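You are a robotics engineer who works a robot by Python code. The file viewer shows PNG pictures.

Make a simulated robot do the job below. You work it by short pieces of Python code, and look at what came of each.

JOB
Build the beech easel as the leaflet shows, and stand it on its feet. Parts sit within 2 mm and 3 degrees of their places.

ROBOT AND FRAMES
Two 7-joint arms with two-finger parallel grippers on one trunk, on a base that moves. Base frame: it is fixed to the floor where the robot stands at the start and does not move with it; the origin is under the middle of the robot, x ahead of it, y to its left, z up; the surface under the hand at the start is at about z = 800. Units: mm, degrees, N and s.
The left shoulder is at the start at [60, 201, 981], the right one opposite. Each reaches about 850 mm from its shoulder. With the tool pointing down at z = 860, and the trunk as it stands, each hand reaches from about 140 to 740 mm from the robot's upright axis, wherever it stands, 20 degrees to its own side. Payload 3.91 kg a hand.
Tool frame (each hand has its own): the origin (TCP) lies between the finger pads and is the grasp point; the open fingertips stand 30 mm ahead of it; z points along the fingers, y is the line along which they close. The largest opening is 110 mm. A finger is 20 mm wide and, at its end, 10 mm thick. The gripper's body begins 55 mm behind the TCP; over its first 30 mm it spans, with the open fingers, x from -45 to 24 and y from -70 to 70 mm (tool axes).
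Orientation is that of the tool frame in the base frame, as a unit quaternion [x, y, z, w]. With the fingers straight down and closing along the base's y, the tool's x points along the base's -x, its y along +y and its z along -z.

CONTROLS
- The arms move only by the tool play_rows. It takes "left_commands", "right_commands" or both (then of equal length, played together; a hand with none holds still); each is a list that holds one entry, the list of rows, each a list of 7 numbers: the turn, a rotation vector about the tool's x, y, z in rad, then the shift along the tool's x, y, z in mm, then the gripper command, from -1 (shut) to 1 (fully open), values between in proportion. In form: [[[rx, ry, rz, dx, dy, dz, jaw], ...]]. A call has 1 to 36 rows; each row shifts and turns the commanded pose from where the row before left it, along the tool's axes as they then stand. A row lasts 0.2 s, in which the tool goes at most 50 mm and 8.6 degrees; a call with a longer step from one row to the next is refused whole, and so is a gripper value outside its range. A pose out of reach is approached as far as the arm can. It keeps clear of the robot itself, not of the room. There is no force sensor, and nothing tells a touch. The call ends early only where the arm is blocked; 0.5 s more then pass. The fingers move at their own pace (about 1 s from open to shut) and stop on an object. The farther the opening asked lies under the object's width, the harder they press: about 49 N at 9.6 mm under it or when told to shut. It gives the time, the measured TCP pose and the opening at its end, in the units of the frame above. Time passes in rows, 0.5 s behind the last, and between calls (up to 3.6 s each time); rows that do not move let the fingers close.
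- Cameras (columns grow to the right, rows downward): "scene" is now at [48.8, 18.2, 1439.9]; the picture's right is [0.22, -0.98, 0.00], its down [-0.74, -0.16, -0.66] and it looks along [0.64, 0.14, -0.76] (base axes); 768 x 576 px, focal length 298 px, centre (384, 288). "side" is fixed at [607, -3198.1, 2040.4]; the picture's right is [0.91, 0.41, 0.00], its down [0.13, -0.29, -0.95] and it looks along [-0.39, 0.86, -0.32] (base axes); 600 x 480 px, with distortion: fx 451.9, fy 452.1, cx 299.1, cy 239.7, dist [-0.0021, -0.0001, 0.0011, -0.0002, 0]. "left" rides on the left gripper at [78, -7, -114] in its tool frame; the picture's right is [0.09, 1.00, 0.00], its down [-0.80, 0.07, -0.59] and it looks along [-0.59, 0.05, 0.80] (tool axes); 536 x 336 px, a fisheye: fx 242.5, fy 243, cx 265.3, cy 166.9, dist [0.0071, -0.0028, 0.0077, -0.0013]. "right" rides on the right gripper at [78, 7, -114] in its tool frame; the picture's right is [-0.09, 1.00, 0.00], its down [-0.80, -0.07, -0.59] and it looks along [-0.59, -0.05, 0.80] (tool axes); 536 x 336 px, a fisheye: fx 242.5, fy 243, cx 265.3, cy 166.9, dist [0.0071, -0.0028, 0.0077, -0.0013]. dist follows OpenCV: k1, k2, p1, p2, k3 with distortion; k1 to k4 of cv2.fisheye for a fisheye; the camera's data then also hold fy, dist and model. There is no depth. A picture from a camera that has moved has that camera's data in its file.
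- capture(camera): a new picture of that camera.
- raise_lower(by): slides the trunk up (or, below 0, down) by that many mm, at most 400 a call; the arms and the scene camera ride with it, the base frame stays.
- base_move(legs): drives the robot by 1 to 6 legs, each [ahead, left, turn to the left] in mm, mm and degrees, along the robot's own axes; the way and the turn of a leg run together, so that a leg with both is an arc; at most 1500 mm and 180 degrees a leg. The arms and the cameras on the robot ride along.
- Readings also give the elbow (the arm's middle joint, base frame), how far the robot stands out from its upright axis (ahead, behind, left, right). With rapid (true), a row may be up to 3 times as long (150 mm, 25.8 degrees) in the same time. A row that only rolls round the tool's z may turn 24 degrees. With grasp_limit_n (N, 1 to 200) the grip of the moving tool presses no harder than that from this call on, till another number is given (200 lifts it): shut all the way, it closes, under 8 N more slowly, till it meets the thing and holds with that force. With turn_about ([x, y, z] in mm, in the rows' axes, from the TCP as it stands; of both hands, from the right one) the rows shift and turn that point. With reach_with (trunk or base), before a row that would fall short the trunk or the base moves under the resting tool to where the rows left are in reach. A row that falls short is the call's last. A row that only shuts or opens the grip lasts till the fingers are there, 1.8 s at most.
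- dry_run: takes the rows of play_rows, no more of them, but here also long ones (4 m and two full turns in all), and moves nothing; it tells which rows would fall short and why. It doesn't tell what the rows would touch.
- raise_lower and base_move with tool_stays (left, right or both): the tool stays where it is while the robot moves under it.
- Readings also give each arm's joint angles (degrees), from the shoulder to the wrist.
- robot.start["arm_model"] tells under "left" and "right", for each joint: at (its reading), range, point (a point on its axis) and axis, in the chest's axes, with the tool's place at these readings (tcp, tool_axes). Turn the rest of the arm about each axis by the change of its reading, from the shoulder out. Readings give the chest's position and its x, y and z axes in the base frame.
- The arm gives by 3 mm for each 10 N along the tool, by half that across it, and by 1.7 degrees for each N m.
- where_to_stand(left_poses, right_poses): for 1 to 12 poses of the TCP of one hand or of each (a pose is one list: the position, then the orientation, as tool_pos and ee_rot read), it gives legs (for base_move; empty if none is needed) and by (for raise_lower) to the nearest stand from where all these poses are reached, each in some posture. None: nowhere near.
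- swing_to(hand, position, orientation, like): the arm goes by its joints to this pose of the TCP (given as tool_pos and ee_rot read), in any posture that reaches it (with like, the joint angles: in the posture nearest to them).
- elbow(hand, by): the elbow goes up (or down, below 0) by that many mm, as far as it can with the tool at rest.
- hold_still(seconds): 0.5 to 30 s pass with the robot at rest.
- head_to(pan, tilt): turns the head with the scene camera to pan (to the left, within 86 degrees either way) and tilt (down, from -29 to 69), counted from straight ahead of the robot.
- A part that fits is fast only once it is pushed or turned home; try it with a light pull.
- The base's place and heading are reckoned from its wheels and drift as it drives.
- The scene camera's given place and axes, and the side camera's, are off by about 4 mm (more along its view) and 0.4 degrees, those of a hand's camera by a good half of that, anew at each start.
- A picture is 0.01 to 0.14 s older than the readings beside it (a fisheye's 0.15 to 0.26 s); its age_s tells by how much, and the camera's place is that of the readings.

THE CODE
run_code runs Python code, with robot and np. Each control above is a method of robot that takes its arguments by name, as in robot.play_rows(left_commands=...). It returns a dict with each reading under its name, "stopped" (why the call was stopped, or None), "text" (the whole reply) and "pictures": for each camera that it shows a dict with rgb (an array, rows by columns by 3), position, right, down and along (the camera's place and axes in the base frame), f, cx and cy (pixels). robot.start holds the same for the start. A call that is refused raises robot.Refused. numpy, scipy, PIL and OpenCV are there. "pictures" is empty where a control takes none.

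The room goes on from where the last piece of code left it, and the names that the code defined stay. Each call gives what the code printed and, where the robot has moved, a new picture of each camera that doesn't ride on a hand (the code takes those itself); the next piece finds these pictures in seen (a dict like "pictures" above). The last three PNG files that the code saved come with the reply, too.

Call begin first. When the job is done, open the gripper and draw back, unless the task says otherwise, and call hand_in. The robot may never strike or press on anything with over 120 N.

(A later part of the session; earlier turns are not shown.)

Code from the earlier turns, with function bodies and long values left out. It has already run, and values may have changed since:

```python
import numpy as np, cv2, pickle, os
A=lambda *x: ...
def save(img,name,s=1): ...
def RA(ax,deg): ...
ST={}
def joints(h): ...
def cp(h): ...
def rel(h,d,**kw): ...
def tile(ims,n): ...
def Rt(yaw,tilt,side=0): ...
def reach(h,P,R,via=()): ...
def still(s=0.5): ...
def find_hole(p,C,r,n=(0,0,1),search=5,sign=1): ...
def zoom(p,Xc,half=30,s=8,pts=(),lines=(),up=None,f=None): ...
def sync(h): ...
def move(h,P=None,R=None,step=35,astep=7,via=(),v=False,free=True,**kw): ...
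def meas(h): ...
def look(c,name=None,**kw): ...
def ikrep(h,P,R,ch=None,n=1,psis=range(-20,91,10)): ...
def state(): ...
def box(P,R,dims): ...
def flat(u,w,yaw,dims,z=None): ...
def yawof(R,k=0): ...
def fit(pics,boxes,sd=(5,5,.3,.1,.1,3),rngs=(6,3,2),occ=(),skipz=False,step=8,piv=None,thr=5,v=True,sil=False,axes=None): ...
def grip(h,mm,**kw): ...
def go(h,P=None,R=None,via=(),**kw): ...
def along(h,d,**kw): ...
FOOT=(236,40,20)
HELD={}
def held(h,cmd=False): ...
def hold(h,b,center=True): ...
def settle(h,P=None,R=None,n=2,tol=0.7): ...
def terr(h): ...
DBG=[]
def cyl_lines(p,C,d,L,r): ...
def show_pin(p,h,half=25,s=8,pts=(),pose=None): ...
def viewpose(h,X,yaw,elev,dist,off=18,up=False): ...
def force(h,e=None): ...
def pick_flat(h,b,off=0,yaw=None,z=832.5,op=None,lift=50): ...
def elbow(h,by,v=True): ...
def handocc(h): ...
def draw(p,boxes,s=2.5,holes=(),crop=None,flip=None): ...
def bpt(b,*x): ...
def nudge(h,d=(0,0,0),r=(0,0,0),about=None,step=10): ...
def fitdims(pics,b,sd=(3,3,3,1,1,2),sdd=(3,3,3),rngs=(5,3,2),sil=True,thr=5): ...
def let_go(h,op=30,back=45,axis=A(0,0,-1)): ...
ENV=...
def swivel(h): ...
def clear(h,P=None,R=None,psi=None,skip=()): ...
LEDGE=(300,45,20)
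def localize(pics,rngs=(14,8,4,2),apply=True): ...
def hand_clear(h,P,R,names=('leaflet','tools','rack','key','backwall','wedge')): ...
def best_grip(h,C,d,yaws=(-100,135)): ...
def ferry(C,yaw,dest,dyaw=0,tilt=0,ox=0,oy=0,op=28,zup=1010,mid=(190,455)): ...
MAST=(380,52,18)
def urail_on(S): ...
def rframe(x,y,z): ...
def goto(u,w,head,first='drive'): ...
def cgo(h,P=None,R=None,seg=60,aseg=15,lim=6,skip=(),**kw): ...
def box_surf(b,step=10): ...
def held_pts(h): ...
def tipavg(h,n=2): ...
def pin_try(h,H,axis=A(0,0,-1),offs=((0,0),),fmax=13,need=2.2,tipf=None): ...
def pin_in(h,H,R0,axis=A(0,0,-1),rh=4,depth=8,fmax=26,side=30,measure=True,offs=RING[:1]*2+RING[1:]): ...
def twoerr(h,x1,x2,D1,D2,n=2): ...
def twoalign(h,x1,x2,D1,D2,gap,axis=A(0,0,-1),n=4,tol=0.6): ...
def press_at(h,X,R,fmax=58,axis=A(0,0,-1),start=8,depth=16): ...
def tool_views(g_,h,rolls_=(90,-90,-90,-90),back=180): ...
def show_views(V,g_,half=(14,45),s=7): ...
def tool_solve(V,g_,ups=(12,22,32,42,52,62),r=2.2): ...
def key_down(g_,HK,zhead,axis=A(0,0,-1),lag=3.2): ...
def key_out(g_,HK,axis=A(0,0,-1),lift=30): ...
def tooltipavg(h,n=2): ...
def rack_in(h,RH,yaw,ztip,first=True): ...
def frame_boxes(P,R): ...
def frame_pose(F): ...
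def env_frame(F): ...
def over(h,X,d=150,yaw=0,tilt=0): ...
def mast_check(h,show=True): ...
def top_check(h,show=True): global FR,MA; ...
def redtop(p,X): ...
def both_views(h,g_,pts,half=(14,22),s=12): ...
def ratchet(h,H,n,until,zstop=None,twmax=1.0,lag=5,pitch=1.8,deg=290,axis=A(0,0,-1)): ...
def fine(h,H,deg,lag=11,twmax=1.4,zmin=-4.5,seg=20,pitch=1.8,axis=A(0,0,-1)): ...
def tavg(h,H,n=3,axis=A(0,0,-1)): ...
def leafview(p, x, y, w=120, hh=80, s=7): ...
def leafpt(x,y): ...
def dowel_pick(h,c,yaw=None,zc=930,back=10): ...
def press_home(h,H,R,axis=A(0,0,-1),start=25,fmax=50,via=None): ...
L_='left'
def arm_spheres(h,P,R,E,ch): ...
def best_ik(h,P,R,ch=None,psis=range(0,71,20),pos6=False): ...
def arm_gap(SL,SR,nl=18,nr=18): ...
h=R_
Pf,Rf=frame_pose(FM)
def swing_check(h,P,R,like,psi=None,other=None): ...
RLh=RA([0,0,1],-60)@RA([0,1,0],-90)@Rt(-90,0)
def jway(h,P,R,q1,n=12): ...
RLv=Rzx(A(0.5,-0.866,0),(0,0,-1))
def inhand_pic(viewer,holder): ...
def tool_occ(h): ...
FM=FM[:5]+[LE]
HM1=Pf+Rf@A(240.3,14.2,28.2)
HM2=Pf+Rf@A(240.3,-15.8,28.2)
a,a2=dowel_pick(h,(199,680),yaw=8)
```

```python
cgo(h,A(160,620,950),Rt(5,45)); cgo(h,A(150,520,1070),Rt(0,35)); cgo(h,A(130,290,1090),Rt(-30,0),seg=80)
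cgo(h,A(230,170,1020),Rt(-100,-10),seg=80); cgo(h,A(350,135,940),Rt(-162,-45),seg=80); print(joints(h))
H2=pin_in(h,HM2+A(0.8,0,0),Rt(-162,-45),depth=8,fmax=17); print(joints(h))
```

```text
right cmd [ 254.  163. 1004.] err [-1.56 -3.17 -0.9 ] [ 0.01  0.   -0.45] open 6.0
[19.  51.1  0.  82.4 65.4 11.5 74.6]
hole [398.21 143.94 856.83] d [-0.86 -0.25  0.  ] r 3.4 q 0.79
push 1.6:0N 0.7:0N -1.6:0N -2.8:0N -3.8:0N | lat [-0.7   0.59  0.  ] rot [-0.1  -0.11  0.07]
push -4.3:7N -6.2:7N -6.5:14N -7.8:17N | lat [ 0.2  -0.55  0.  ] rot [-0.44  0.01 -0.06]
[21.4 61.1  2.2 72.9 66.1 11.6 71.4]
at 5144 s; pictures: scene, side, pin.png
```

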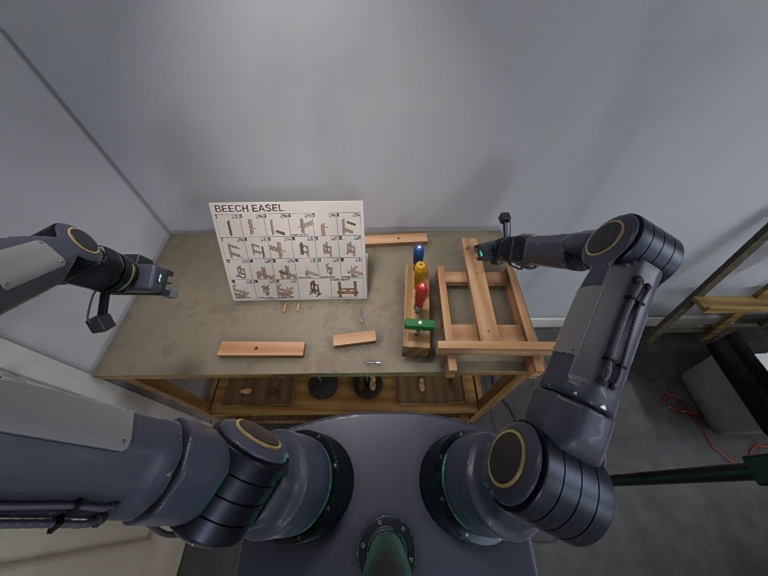

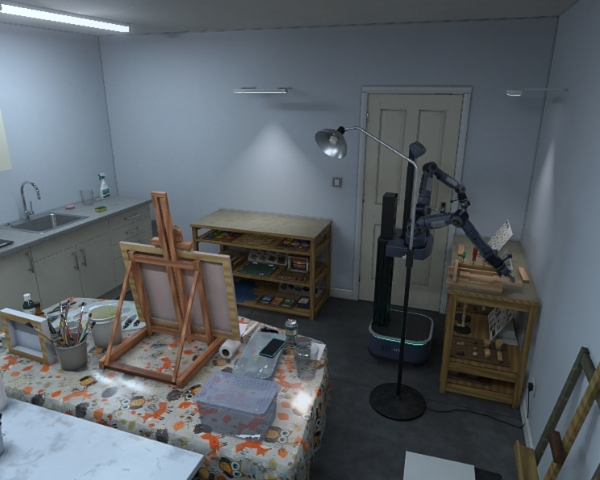

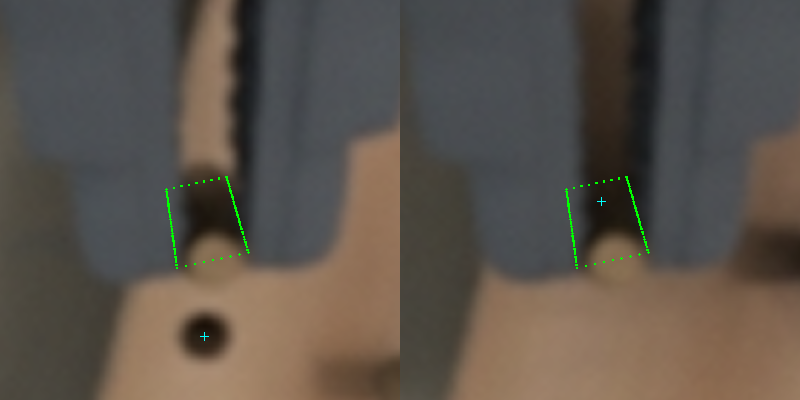

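```python
grip(h,16); move(h,cp(h)+A(0,0,12),free=False,step=6); move(h,cp(h)+A(-15,-5,35),free=False,step=15)
for u in(398,378,358):
    for tl in(0,10,20):
        for z in(905,935):
            R=Rt(0,tl); P=A(u,160,z-30)-R[:,2]*30; print(u,tl,z,ikrep(h,P,R))
for tl in(15,25):
    R=Rt(-90,tl); P=A(38,268,912); print(ikrep(L_,P,R,n=2),clear(L_,P,R,psi=10,skip=('ledge',)))
```

```text
right opening 16.1 err [-0.19  0.74  0.21]
398 0 905 right none
398 0 935 right none
398 10 905 r m35 psi-20 [ -3  77 -41  37  24  59 -15] el[  75  231 1220]
398 10 935 r m35 psi-20 [ -5  74 -42  37  24  61 -15] el[  71  232 1238]
398 20 905 r m52 psi20 [  9  66   0  54 -25  39   4] el[  51  145 1257]
398 20 935 r m53 psi0 [ -2  64 -22  55   4  40 -10] el[  51  196 1284]
378 0 905 r m21 psi-20 [  1  82 -40  23  21  76 -11] el[  81  218 1186]
378 0 935 r m22 psi-20 [  0  79 -41  24  20  78 -11] el[  78  219 1204]
378 10 905 r m45 psi-10 [ -3  71 -32  47  14  53 -13] el[  66  218 1250]
378 10 935 r m45 psi-20 [ -8  71 -43  47  25  57 -18] el[  63  240 1262]
378 20 905 r m56 psi20 [  9  62   0  62 -27  35   7] el[  42  138 1274]
378 20 935 r m59 psi20 [  8  59   0  62 -26  38   6] el[  34  139 1291]
358 0 905 r m34 psi-20 [ -3  77 -41  36  21  69 -14] el[  75  230 1221]
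358 0 935 r m35 psi-20 [ -5  74 -42  37  21  72 -14] el[  71  231 1238]
358 10 905 r m53 psi10 [  4  65 -11  55 -11  48  -2] el[  52  169 1271]
358 10 935 r m53 psi0 [ -2  63 -22  55   2  51  -9] el[  48  196 1290]
358 20 905 r m59 psi20 [ 10  59   0  68 -30  32  10] el[  34  133 1288]
358 20 935 r m62 psi20 [  9  56   0  69 -28  35   9] el[  24  133 1306]
l m54 psi10 [-48  64  -4  96   1  24 -45] el[ -52  481 1362] | l m54 psi20 [-40  64   6  96 -22  25 -27] el[ -23  509 1351] [(25, 'stileA', 46), (35, 'key', 32), (41, 'tools', 37)]
l m51 psi-10 [ -61   66  -26  101 -110  -28   74] el[-105  433 1364] | l m51 psi-10 [ -61   66  -26  101   70   28 -106] el[-105  433 1364] [(25, 'key', 32), (27, 'stileA', 46), (28, 'tools', 37)]
at 5147 s; pictures: scene, side
```

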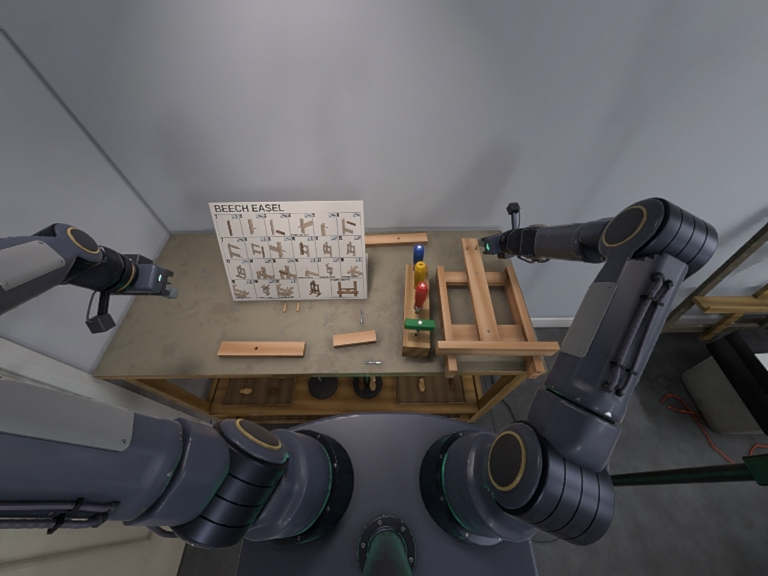

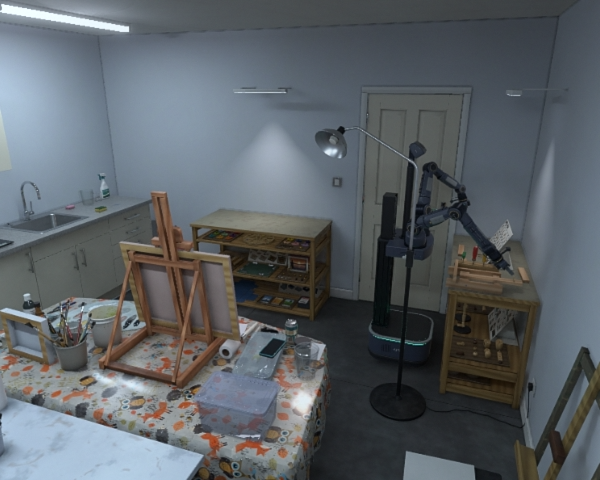

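```python
cgo(h,A(330,150,970),Rt(-150,-40)); cgo(h,A(220,160,1000),Rt(-90,-5),seg=80); cgo(h,A(172,160,960),Rt(0,0),seg=80); grip(h,76); settle(h,n=1); a=look(h)
FM=fit([a],FM,sd=(3,3,.1,.05,.05,1),rngs=(5,3,2)); Pf,Rf=frame_pose(FM); env_frame(FM)
X=bpt(FM[4],-86,0,0); print(X); R=Rt(yawof(Rf),0); P=A(X[0],X[1],866)
go(h,P+A(0,0,35),R); settle(h,n=1); go(h,P,R,step=10); grip(h,58); grip(h,0)
P0,R0=meas(h); rel(h,(0,0,1.5),free=False); rel(h,(-46,0,0),step=6,free=False); rel(h,(0,0,-1.5),free=False); still(); P1,R1=meas(h); print(P1-P0)
grip(h,76); rel(h,(0,0,95),free=False); grip(h,110); settle(h,n=1); a=look(h)
FM=[[b[0]+(P1-P0)*A(1,1,0),b[1],b[2],b[3]] for b in FM]
cgo(h,A(300,160,980),Rt(0,15)); settle(h,n=1); b=look(h)
FM=fit([a,b],FM,sd=(3,3,.1,.05,.05,1),rngs=(5,3,2)); Pf,Rf=frame_pose(FM); env_frame(FM); print(Pf,yawof(Rf))
HM1=Pf+Rf@A(240.3,14.2,28.2); HM2=Pf+Rf@A(240.3,-15.8,28.2); HM1[2]=HM2[2]=856
save(tile([draw(p,FM,2,holes=[HM1+A(0,0,23),HM2+A(0,0,22)]) for p in(a,b)],1),'a.png')
```

```text
right opening 75.9 err [ 0.01  0.89 -0.9 ]
fit d [ 0.78 -0.15 -0.03 -0.43  0.09 -0.02] n 183 med px 0.27 sd [0.14 0.05 0.09 0.06 0.06 0.05] -> P [159.39 270.8  827.53] yaw -0.28
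[173.15 160.04 848.33]
right opening 58.2 err [ 2.19 -0.2  -1.  ]
right opening 51.6 err [ 2.3  -0.01 -0.8 ]
[-45.48   0.55   0.15]
right opening 75.4 err [ 2.79  0.11 -1.6 ]
right opening 109.5 err [ 0.6  -2.44  0.7 ]
right cmd [184.77 160.03 967.33] err [ 2.41  2.66 -1.03] [0.28 0.17 0.16] open 109.5
fit d [-1.23 -0.84 -0.47  0.03  0.23  0.05] n 295 med px 0.23 sd [0.09 0.05 0.12 0.04 0.05 0.02] -> P [112.68 270.51 827.07] yaw -0.23
[112.24 160.51 828.31] -0.2304504356203427
at 5181 s; pictures: scene, side, a.png
```

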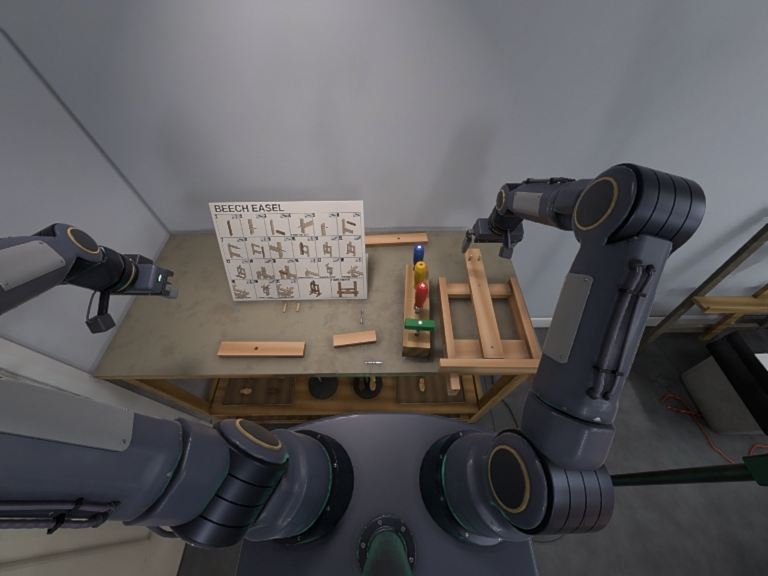

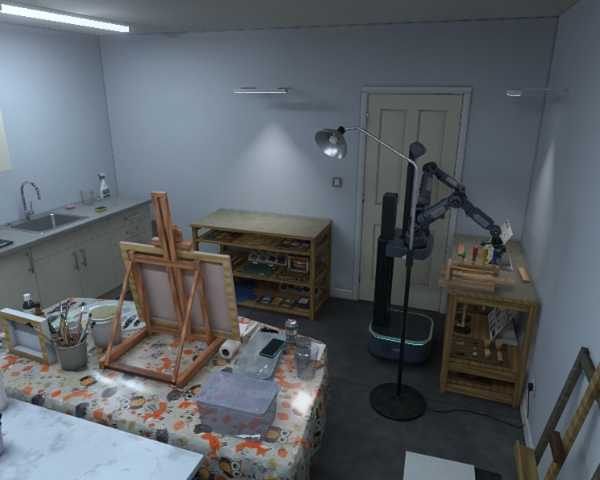

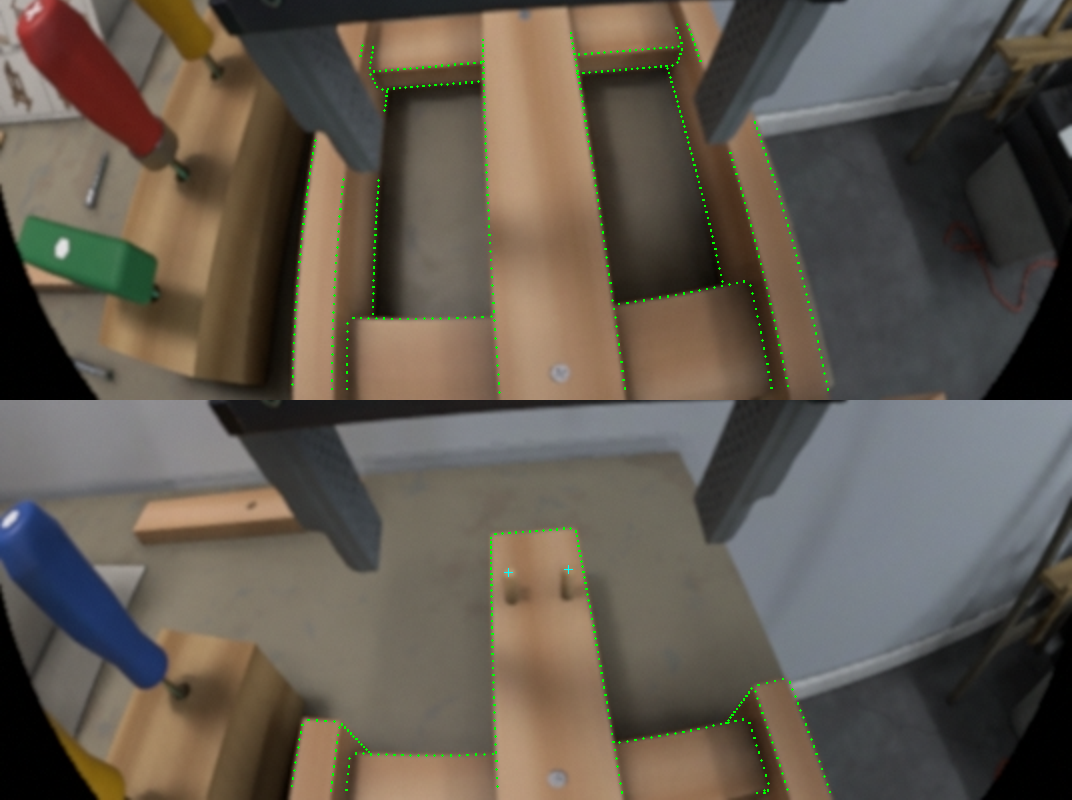

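```python
src=r'''
def easel(P,R,n=6):
    """boxes of the easel; frame axes: x to the top, y from the right stile to the left one, z to the front"""
    P=A(P); B=frame_boxes(P,R); Y=np.stack([R[:,1],R[:,2],R[:,0]],1)
    B.append(box(P+R@A(100.3,-0.8,19),R,MAST)); B.append(box(P+R@A(-120,0,50.5),Y,LEDGE)); B.append(box(P+R@A(240.3,-0.8,28+CLAMP[1]/2),Y,CLAMP))
    Z=np.stack([R[:,2],R[:,1],-R[:,0]],1)
    B.append(box(P+R@A(-180,110,0),Z,FOOT)); B.append(box(P+R@A(-180,-110,0),Z,FOOT))
    return B[:n]
def refit(pics,n=None,sd=(3,3,.1,.02,.02,1),rngs=(5,3,2),**kw):
    global FM,Pf,Rf
    n=n or len(FM); F=fit(pics,easel(Pf,Rf,n),sd=sd,rngs=rngs,**kw); P,R=frame_pose(F)
    Pf=A(P[0],P[1],828); Rf=RA([0,0,1],yawof(R)); FM=easel(Pf,Rf,n); env_frame(FM); print('easel',Pf,'yaw %.2f'%yawof(Rf))
def ept(*x): return Pf+Rf@A(*x)
CLAMP=(120,32,20)
'''
open('h32.py','w').write(src); exec(compile(src,'h32.py','exec'))
Pf[2]=828; Rf=RA([0,0,1],yawof(Rf)); refit([a,b])
HM1=ept(240.3,14.2,28); HM2=ept(240.3,-15.8,28)
grip(h,0); cgo(h,A(345,160,950),Rt(0,0)); print(joints(h),ST['right_elbow'])
grip(L_,48); RLd=Rt(-90+yawof(Rf),15); PLd=ept(-120,100,84); print(PLd)
cgo(L_,A(60,620,1100),Rt(-20,15),seg=80); cgo(L_,A(10,400,1080),Rt(-70,15),seg=80); print(joints(L_),ST['left_elbow'])
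print(ikrep(L_,PLd,RLd),reach(L_,PLd+A(0,10,50),RLd))
```

```text
fit d [-0.18 -0.21 -0.11 -0.1   0.03  0.08] n 297 med px 0.25 sd [0.09 0.05 0.09 0.03 0.02 0.02] -> P [112.5  270.31 827.89] yaw -0.16
easel [112.2  160.31 828.  ] yaw -0.16
right opening 0.2 err [0.05 0.97 0.8 ]
right cmd [345. 160. 950.] err [-2.33 -1.74  2.6 ] [0.   0.   0.07] open 0.2
[  3.1  64.6 -10.4  45.3 -11.3  68.   -3.1] [  53.11  173.48 1273.1 ]
left opening 47.6 err [ 0.46 -0.96 -0.6 ]
[ -7.52 260.63 912.  ]
[ -1.6  34.7  51.9 117.4 -46.5  51.   10.8] [ -68.27  729.09 1405.  ]
l m50 psi-10 [-69  65 -23 102  46  26 -76] el[-142  418 1371] (True, 'every row is in reach')
at 5194 s; pictures: scene, side
```

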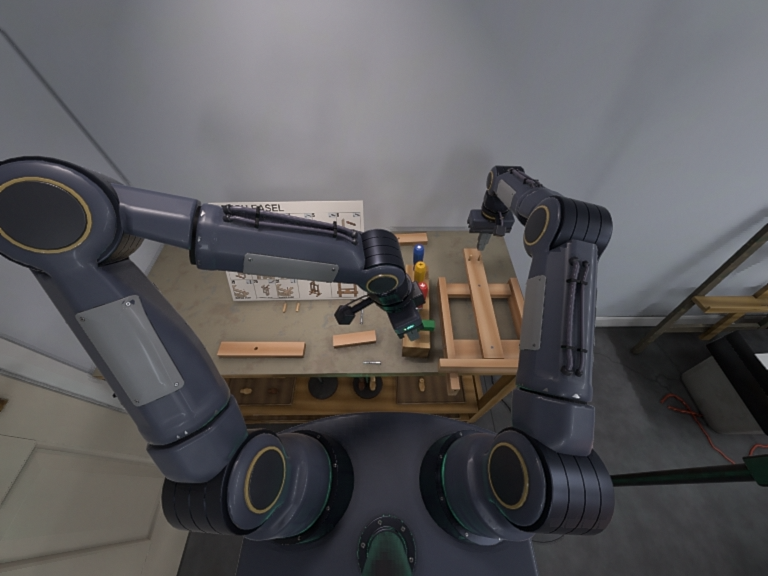

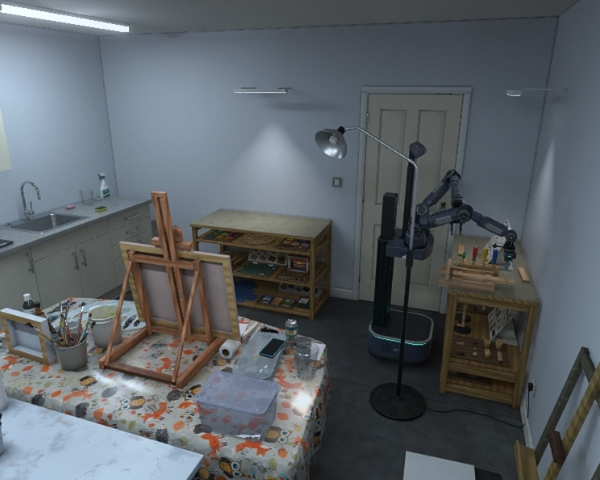

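```python
cgo(L_,PLd+A(0,15,70),RLd); settle(L_,n=1); a=look(L_)
b=fit([a],FM,sd=(3,3,.1,.02,.02,1),rngs=(5,3,2)); dL=(b[5][0]-FM[5][0])*A(1,1,0); print(dL)
go(L_,PLd+dL,RLd,step=12); settle(L_,n=1); grip(L_,26); grip(L_,0); nudge(L_,(0,0,-6),step=2); print(terr(L_),force(L_))
save(draw(a,b,2),'a.png')
for H in(HM1,HM2):
    print(press_home(h,H,Rt(0,0),start=28,fmax=46))
print(terr(L_))
```

```text
fit d [ 0.27 -0.16 -0.31  0.01 -0.03 -0.09] n 358 med px 0.19 sd [0.07 0.08 0.12 0.02 0.02 0.03] -> P [112.78 270.15 827.69] yaw -0.24
[ 0.08  0.01 -0.  ]
left opening 25.4 err [ 1.19 -2.02 -0.5 ]
left opening 19.3 err [ 0.71 -1.79 -0.3 ]
(array([-0.68, -1.56,  6.22]), array([0.16, 0.12, 0.03])) [ -4.57 -15.26  23.44]
right opening 0.2 err [-2.93 -1.69  1.7 ]
push 25.5:0N 24.0:1N 23.9:9N 23.9:17N 22.7:22N 20.3:22N 19.3:27N 19.0:34N 18.1:40N 18.0:48N | lat [ 1.09 -1.11  0.  ] rot [-0.02 -0.32  0.02]
18.029647706201445
right opening 0.2 err [ 1.08 -0.15  0.1 ]
push 25.6:3N 22.9:3N 22.6:10N 22.6:19N 21.7:24N 20.4:28N 19.2:32N 18.4:38N 18.3:46N | lat [-0.75  0.45  0.  ] rot [-0.13 -0.29 -0.04]
18.32263866704261
(array([-0.2 , -1.41,  6.02]), array([-0.04, -0.  , -0.02]))
at 5236 s; pictures: scene, side, a.png
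```

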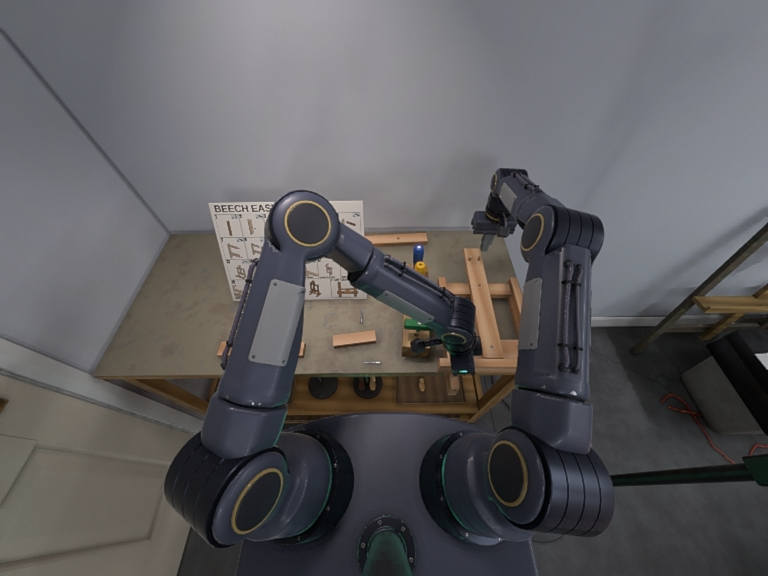

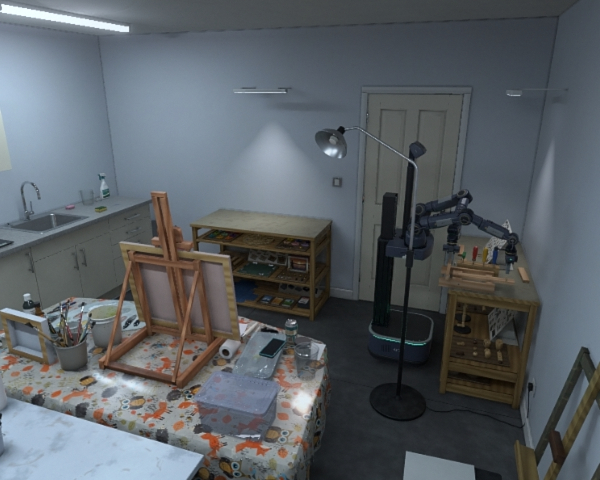

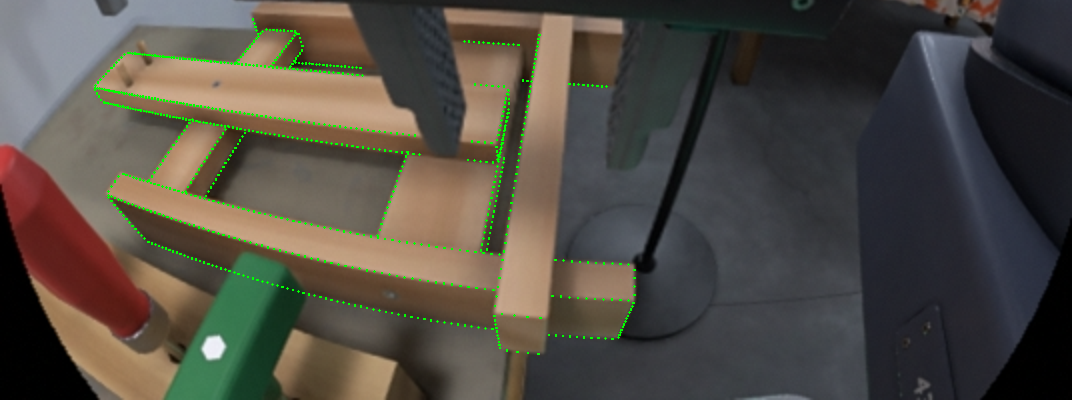

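```python
nudge(L_,(0,0,6),step=2); grip(L_,48); go(L_,PLd+A(0,15,70),RLd,free=False); sync(L_)
cgo(L_,A(10,400,1080),Rt(-70,15),seg=80); cgo(L_,A(80,600,1050),Rt(-20,15),seg=80); grip(L_,110)
cgo(h,A(250,160,1000),Rt(0,0)); grip(h,100)
CP=[]
cgo(L_,A(130,540,930),Rt(10,20)); settle(L_,n=1); CP.append(look(L_))
P,R=viewpose(L_,A(97,530,810),-130,50,200,off=15); print(P,clear(L_,P,R),ikrep(L_,P,R))
CL=fitdims(CP,flat(97,530,102,CLAMP),sd=(4,4,.2,.1,.1,3),sdd=(4,2,.5),rngs=(8,4,2),sil=False)
save(draw(CP[0],[CL],2),'a.png')
```

```text
left opening 48.4 err [ 1.31 -1.73  0.1 ]
left opening 109.7 err [ 0.17 -0.76  2.5 ]
right cmd [284.15 154.62 979.67] err [ 0.02 -5.12 -0.17] [-0.11  0.   -0.16] open 0.2
right opening 100.2 err [-1.95 -1.35  0.1 ]
[111.72 533.62 891.97] [(44, 'clampP', 42), (86, 'rack', 46), (87, 'leaflet', 38)] l m55 psi30 [   6   55   12   97  -13   45 -115] el[  19  736 1316]
fitdims [-2.5   0.89 -0.    0.    0.01 -3.99  0.3   0.38  0.  ] dims [120.3   32.38  20.  ] P [ 94.5  530.89 810.  ] yaw 98.0 med 0.08
at 5257 s; pictures: scene, side, a.png
```

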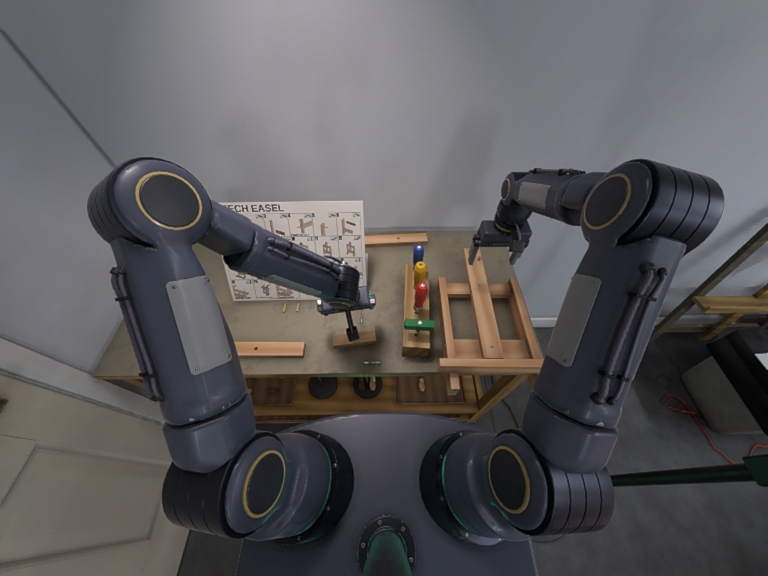

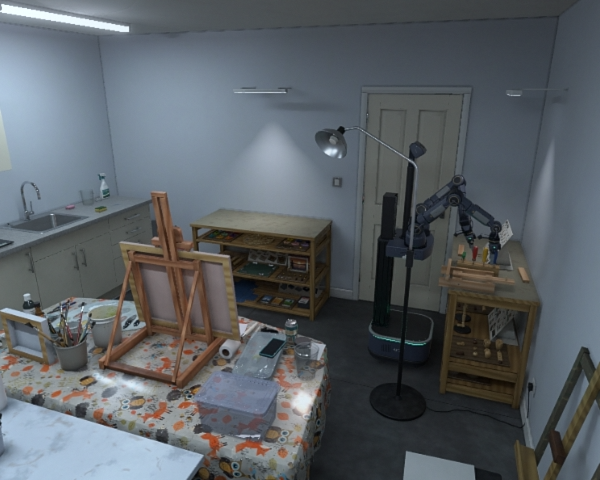

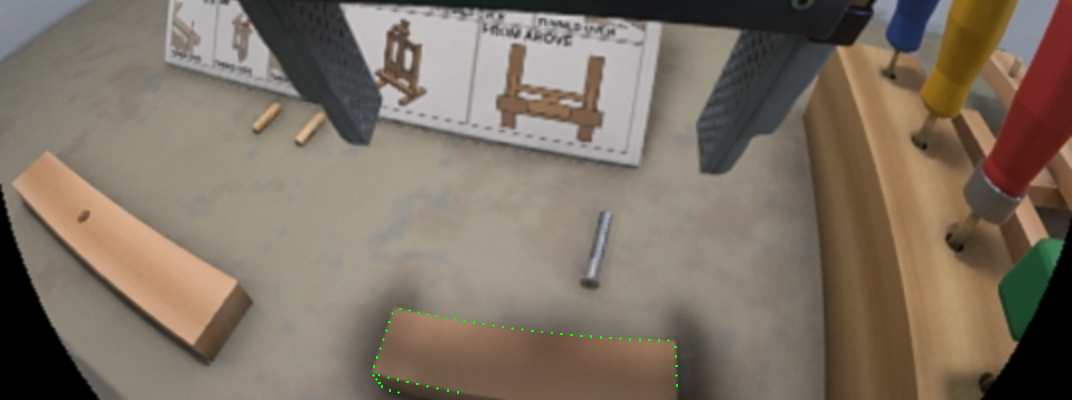

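```python
P,R=viewpose(L_,CL[0],-135,48,200,off=15); cgo(L_,A(110,545,940),Rt(-60,20)); cgo(L_,P,R); settle(L_,n=1); CP.append(look(L_))
CL=fit(CP,box(CL[0],CL[1],CLAMP),sd=(3,3,.1,.05,.05,2),skipz=True,step=5)
hs=[]
for x in(-15,15):
    r=find_hole(CP[1],bpt(CL,x,-16,0),4,n=CL[1][:,1],search=4); hs.append(r[0]); print(CL[1].T@(r[0]-CL[0]),r[1:])
save(draw(CP[1],[CL],2.4,holes=hs),'a.png'); print(joints(L_))
```

```text
fit d [-0.02  0.13  0.07  0.02 -0.    0.08] n 97 med px 0.10 sd [0.06 0.12 0.07 0.05 0.05 0.09] -> P [ 94.48 531.02 810.07] yaw 98.09
[-14.4  -16.     0.65] (3.2895891930122407, np.float32(0.48983896))
[ 15.55 -16.     0.38] (3.435117612046362, np.float32(0.54822206))
[ 32.4  70.5  52.6  95.3 -54.6  66.5 -90.3]
at 5269 s; pictures: scene, side, a.png
```

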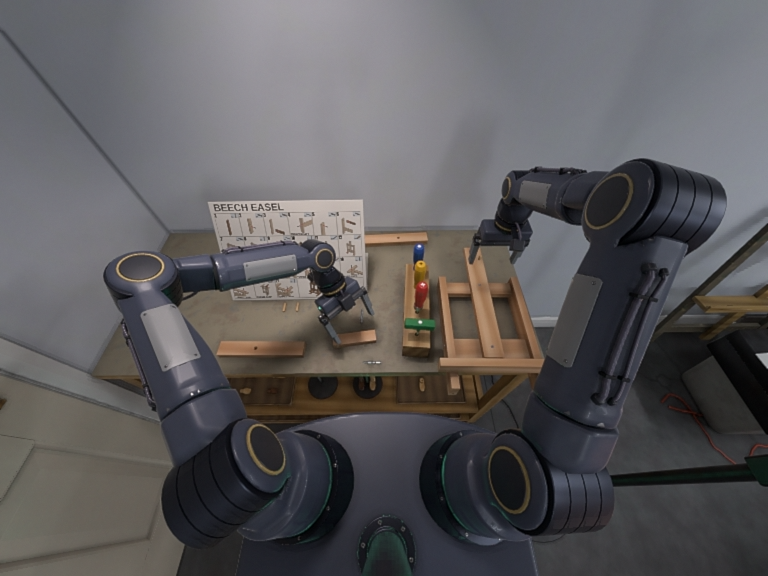

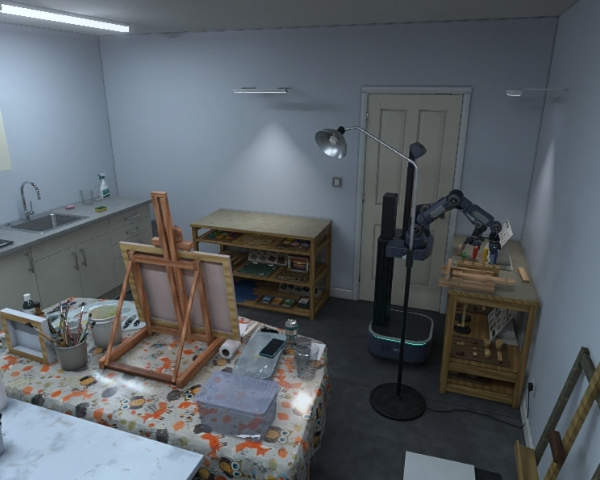

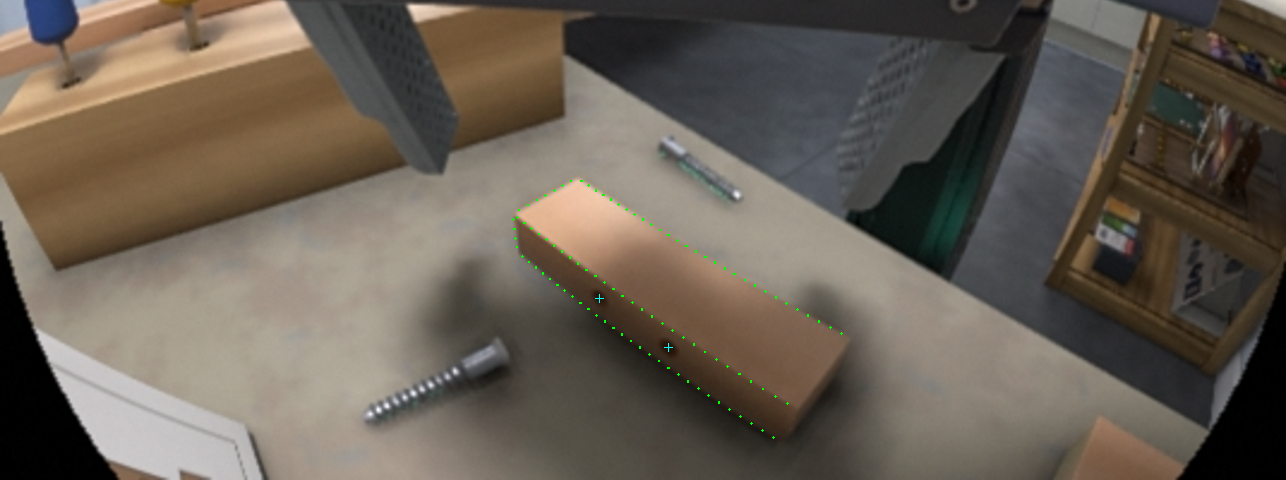

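```python
cgo(L_,A(100,580,950),Rt(-40,10)); cgo(L_,A(90,580,930),Rt(40,0)); cgo(L_,A(89,573,900),Rt(98,0)); print(joints(L_))
del ENV['clampP']
pick_flat(L_,CL,off=42,yaw=98,op=50,lift=60); print(ST['left_opening'],HELD[L_][1].round(2))
cgo(L_,A(70,620,1060),Rt(40,0),seg=80); cgo(L_,A(50,640,1130),Rt(-45,0),seg=80); print(joints(L_))
XH=A(155,490,1100); PLh=XH-RLh@HELD[L_][0]; print(PLh)
q1=swing_check(L_,PLh+A(0,0,25),RLh,[18,35,10,114,-85,-60,-65])
```

```text
[-11.3  45.9  -3.3 114.6 -39.2  28.3 142.6]
left opening 50.1 err [-0.04  1.03  0.5 ]
left opening 31.2 err [-0.64 -0.3   1.5 ]
in hand [42.24 -0.   23.24] y was -0.21
31.2 [[-1.    0.    0.01]
 [ 0.    1.    0.  ]
 [-0.01  0.   -1.  ]]
[ 18.    8.1  33.3 112.9 -25.7  68.1 -18.9]
[ 106.8  489.  1100. ]
q [ 18.   8.  33. 113. -26.  68. -19.] -> [ 15.  31.  10. 133. -72. -62. -86.] m19 arm (133, 'tools', 42, np.float64(0.92)) other 257 load (102, 'leaflet', np.float64(0.67)) load-other 253 self 164 tcp [  48.  489. 1073.] [ 172.  640. 1132.]
at 5303 s; pictures: scene, side
```

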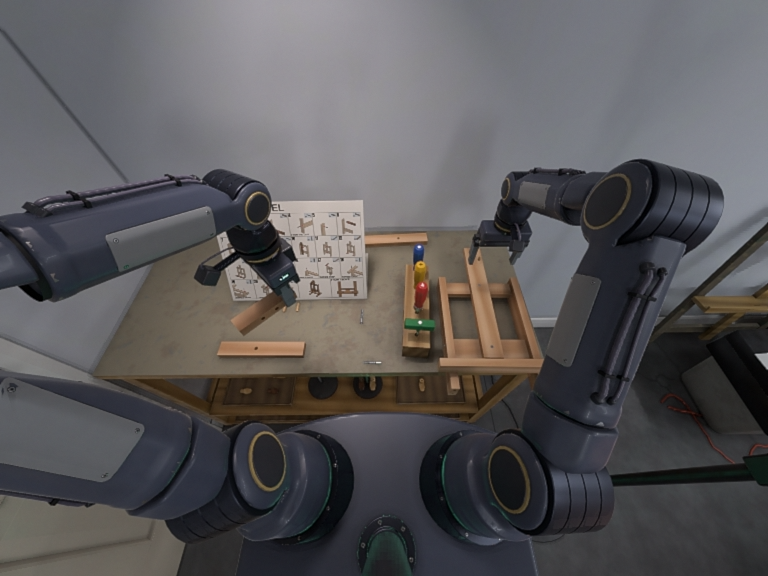

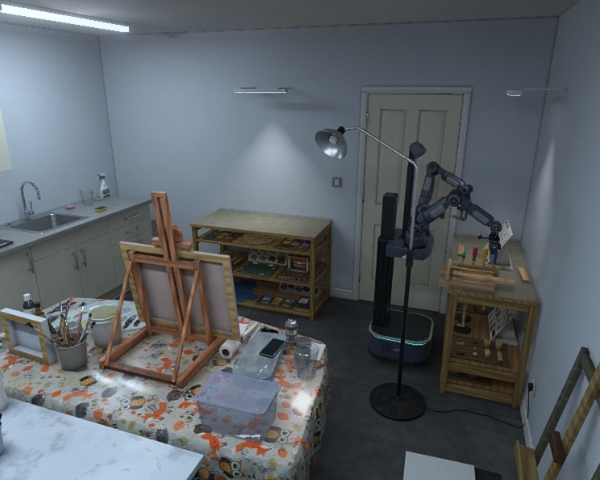

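```python
VP=[]
for yaw,el in[(0,62),(75,65)]:
    P,R=viewpose(h,ept(240,0,40),yaw,el,195,off=12); print(P,clear(h,P,R),ikrep(h,P,R))
    try: cgo(h,P,R); settle(h,n=1); VP.append(look(h))
    except RuntimeError as e: print(e)
refit(VP); DM1=ept(240.3,14.2,46); DM2=ept(240.3,-15.8,46)
ims=[zoom(p,(DM1+DM2)/2-A(0,0,8),(30,22),9,pts=[DM1,DM2],lines=cyl_lines(p,DM1-A(0,0,9),A(0,0,1),18,4)+cyl_lines(p,DM2-A(0,0,9),A(0,0,1),18,4)) for p in VP]
save(tile(ims,2),'a.png')
cgo(h,A(200,200,1100),Rt(40,10))
XH=A(185,500,1100); PLh=XH-RLh@HELD[L_][0]
q1=swing_check(L_,PLh+A(0,0,25),RLh,[18,35,10,114,-85,-60,-65])
W=jway(L_,PLh+A(0,0,25),RLh,q1,10); ok=reach(L_,*W[-1],via=W[:-1]); print(ok); assert ok[0]
for P,R in W: move(L_,P,R,astep=7)
go(L_,PLh,RLh); settle(L_,n=1); print(joints(L_))
```

```text
[365.53 152.53 951.8 ] [(69, 'mast', 46), (113, 'stileB', 42), (117, 'tools', 36)] r m56 psi0 [ -2  61 -23  58   3  44 -11] el[  41  193 1304]
[363.67 174.91 950.99] [(64, 'mast', 46), (89, 'urail', 46), (92, 'stileA', 46)] r m36 psi-20 [ -3  72 -42  38  35  73 -96] el[  68  217 1248]
fit d [ 1.56  0.65 -0.17 -0.01 -0.01 -0.27] n 210 med px 0.28 sd [0.1  0.13 0.1  0.02 0.02 0.03] -> P [114.06 270.95 827.83] yaw -0.42
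easel [113.25 160.96 828.  ] yaw -0.42
q [ 18.   8.  33. 113. -26.  68. -19.] -> [ 16.  33.   9. 127. -76. -61. -80.] m25 arm (136, 'leaflet', 46, np.float64(0.54)) other 207 load (87, 'leaflet', np.float64(0.67)) load-other 201 self 165 tcp [  48.  499. 1082.] [ 195.  640. 1131.]
(True, 'every row is in reach')
[ 14.6  37.2   6.3 126.3 -74.8 -63.9 -84.6]
at 5329 s; pictures: scene, side, a.png
```

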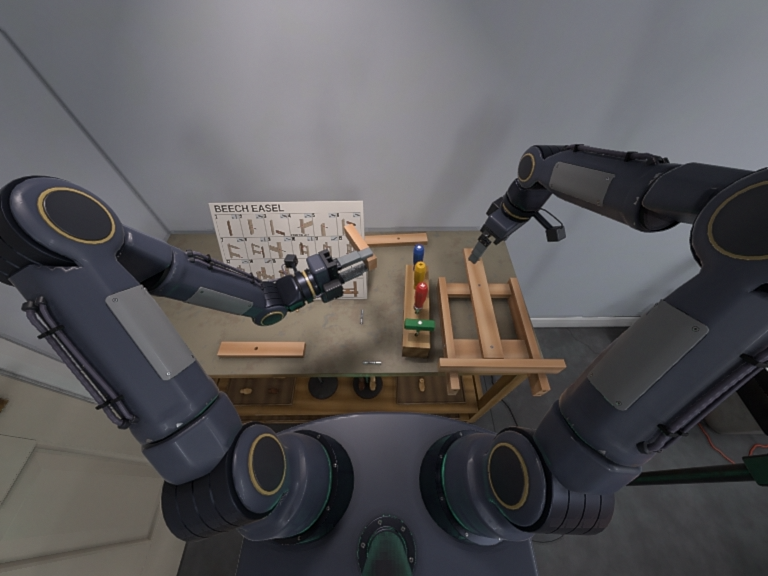

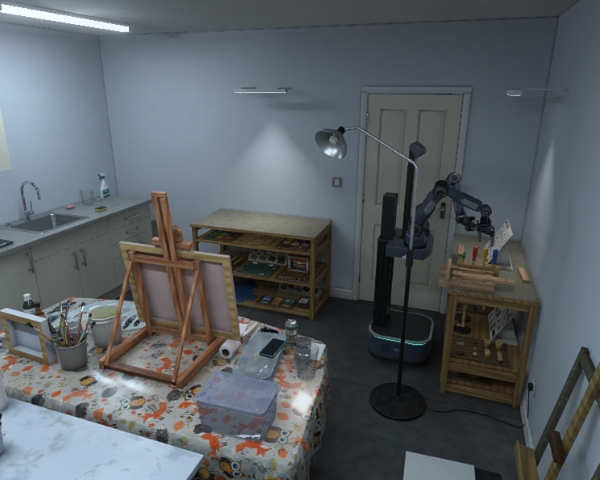

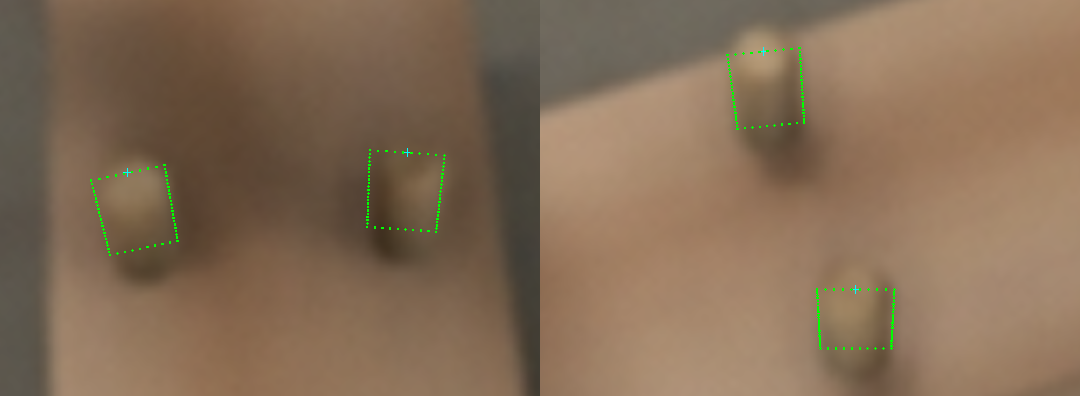

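```python
DM1=DM1+A(-.7,-.7,0); DM2=DM2+A(-.7,-.7,0)
B=held(L_); P,R=viewpose(h,B[0],108,28,240,off=12); print(P,ikrep(h,P,R))
cgo(h,A(190,300,1190),Rt(80,25)); cgo(h,P,R); settle(h,n=1); a=look(h)
B1=fit([a],held(L_),sd=(3,3,3,1,1,1.5),rngs=(6,3,2),occ=handocc(L_),step=4)
yawB=(yawof(B1[1])+90)%180-90; RRh=Rt(yawB,0); print(yawB)
grip(h,50); cgo(h,A(170,450,1225),Rt(65,10)); cgo(h,B1[0]+A(0,0,85),RRh); settle(h,n=1); b=look(h)
B2=fit([a,b],held(L_),sd=(3,3,3,1,1,1.5),rngs=(5,3,2),occ=handocc(L_),step=4)
save(tile([draw(a,[B2],2),draw(b,[B2],2)],1),'a.png')
```

```text
[ 214.14  429.57 1197.55] r m37 psi50 [  9  47  39  65   4  78 -85] el[  -6  123 1348]
fit d [ 0.78 -0.12  1.08  1.13  1.07  0.21] n 99 med px 0.06 sd [0.25 0.47 0.29 0.33 0.38 0.61] -> P [ 184.81  499.44 1100.53] yaw -150.03
29.96724531320251
right opening 50.3 err [ 0.1   0.87 -0.45]
fit d [ 0.62 -0.73  0.48  1.16  0.8  -0.04] n 154 med px 0.11 sd [0.1  0.11 0.07 0.3  0.19 0.1 ] -> P [ 184.67  499.93 1100.27] yaw -150.30
at 5346 s; pictures: scene, side, a.png
```

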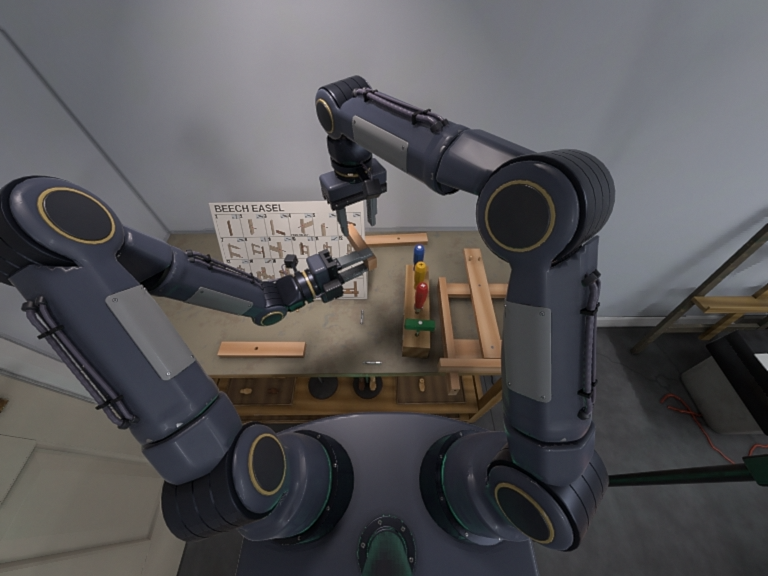

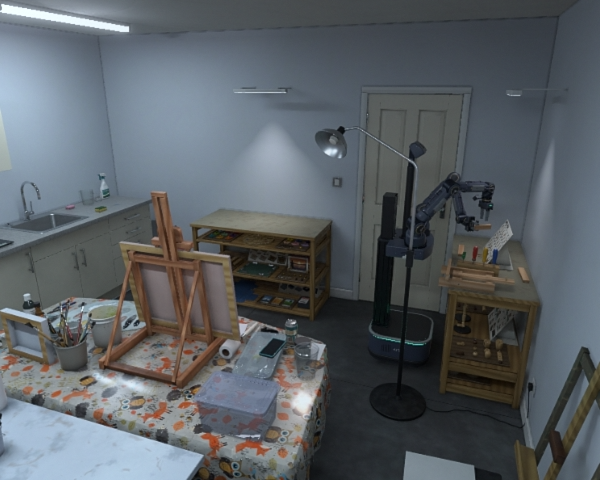

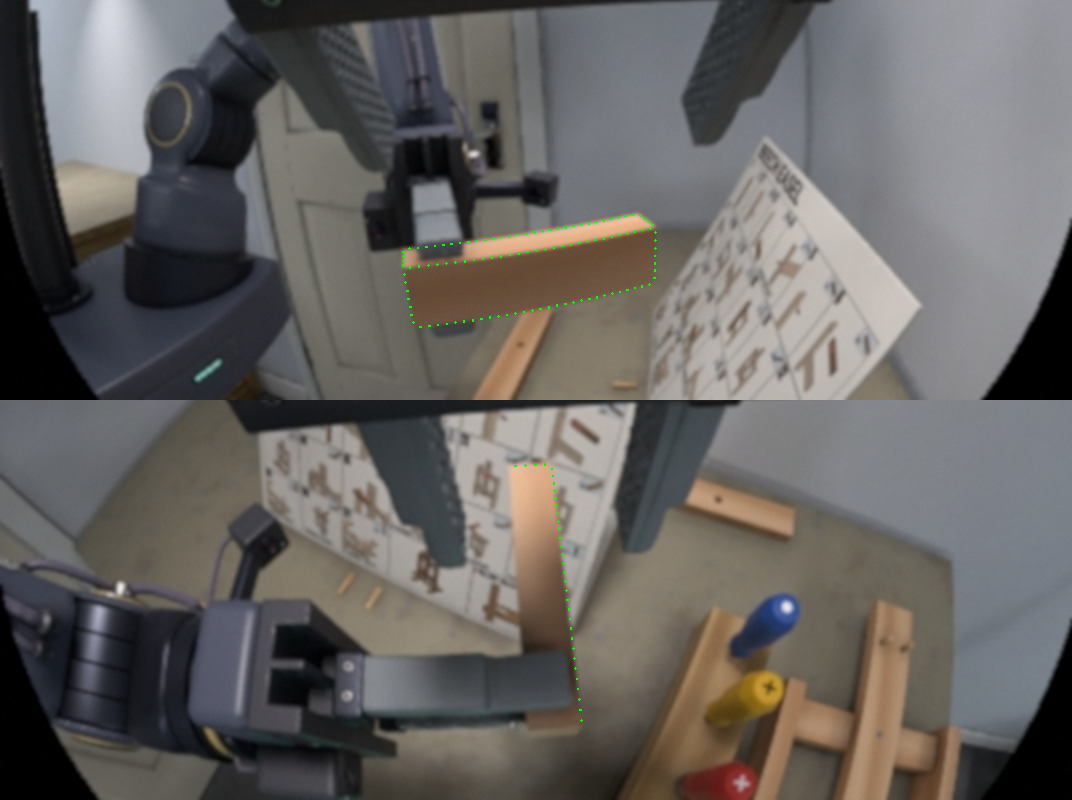

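```python
PRh=B2[0]+A(0,0,24); print(reach(h,PRh,RRh))
go(h,PRh,RRh,step=12); print(settle(h,n=1)); grip(h,26); grip(h,0)
assert 17<ST['right_opening']<21
hold(h,B2); print(terr(L_),terr(h))
grip(L_,54); along(L_,-70,step=15,free=False); HELD[L_]=None
go(h,cp(h)+A(0,0,55)); 
PLv=A(165,585,1085); cgo(L_,PLv,RLv); grip(L_,110); settle(L_,n=1)
IV=[inhand_pic(L_,h)]
P0=cp(h); go(h,P0+A(0,0,-15),Rt(yawB,0,35) if (Rt(yawB,0,35)[:,2]@A(-.5,.87,0))>0 else Rt(yawB,0,-35)); settle(h,n=1); IV.append(inhand_pic(L_,h))
Bh=fit(IV,HELD[h],sd=(3,1,3,.5,2,.5),rngs=(6,3,2),occ=tool_occ(h),step=4); print(Bh[0],Bh[1].round(3))
hs=[]
for p in IV:
    for x in(-15,15):
        r=find_hole(p,bpt(Bh,x,-16,0),4,n=Bh[1][:,1],search=4); hs.append(r[0]); print(Bh[1].T@(r[0]-Bh[0]),r[1:],'tool',r[0])
save(tile([draw(p,[Bh],2.2,holes=hs) for p in IV],1),'a.png')
```

```text
(True, 'every row is in reach')
(array([ 0.51, -0.26,  0.29]), array([-0.04, -0.02, -0.11]))
right opening 26.3 err [ 1.15 -0.04  0.73]
right opening 18.9 err [ 0.17  0.33 -0.37]
in hand [-0.59 -0.   23.6 ] y was 0.25
(array([-0.76,  0.51, -0.18]), array([-0.27, -0.12, -0.04])) (array([-0.35, -0.49, -0.4 ]), array([-0.06,  0.09, -0.01]))
left opening 54.5 err [ 0.54 -1.2   0.5 ]
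left opening 109.9 err [-0.35 -0.15 -0.4 ]
fit d [ 0.64  1.58  1.61  0.52  0.47 -0.2 ] n 142 med px 0.15 sd [0.13 0.08 0.12 0.21 0.21 0.13] -> P [ 0.05  1.58 25.21] yaw -0.20
[ 0.05  1.58 25.21] [[ 1.   -0.01  0.  ]
 [-0.    0.01  1.  ]
 [-0.01 -1.    0.01]]
[-15.04 -16.    -0.  ] (3.3683777509783357, np.float32(0.76690245)) tool [-14.84   1.48  41.35]
[ 15.  -16.   -0.4] (3.389621599919612, np.float32(0.7722269)) tool [15.2   0.98 41.07]
[-15.4  -16.     0.06] (3.6368450013170976, np.float32(0.91869783)) tool [-15.2    1.55  41.36]
[ 14.54 -16.     0.1 ] (3.622378458878892, np.float32(0.9091024)) tool [14.73  1.48 41.08]
at 5369 s; pictures: scene, side, a.png
```

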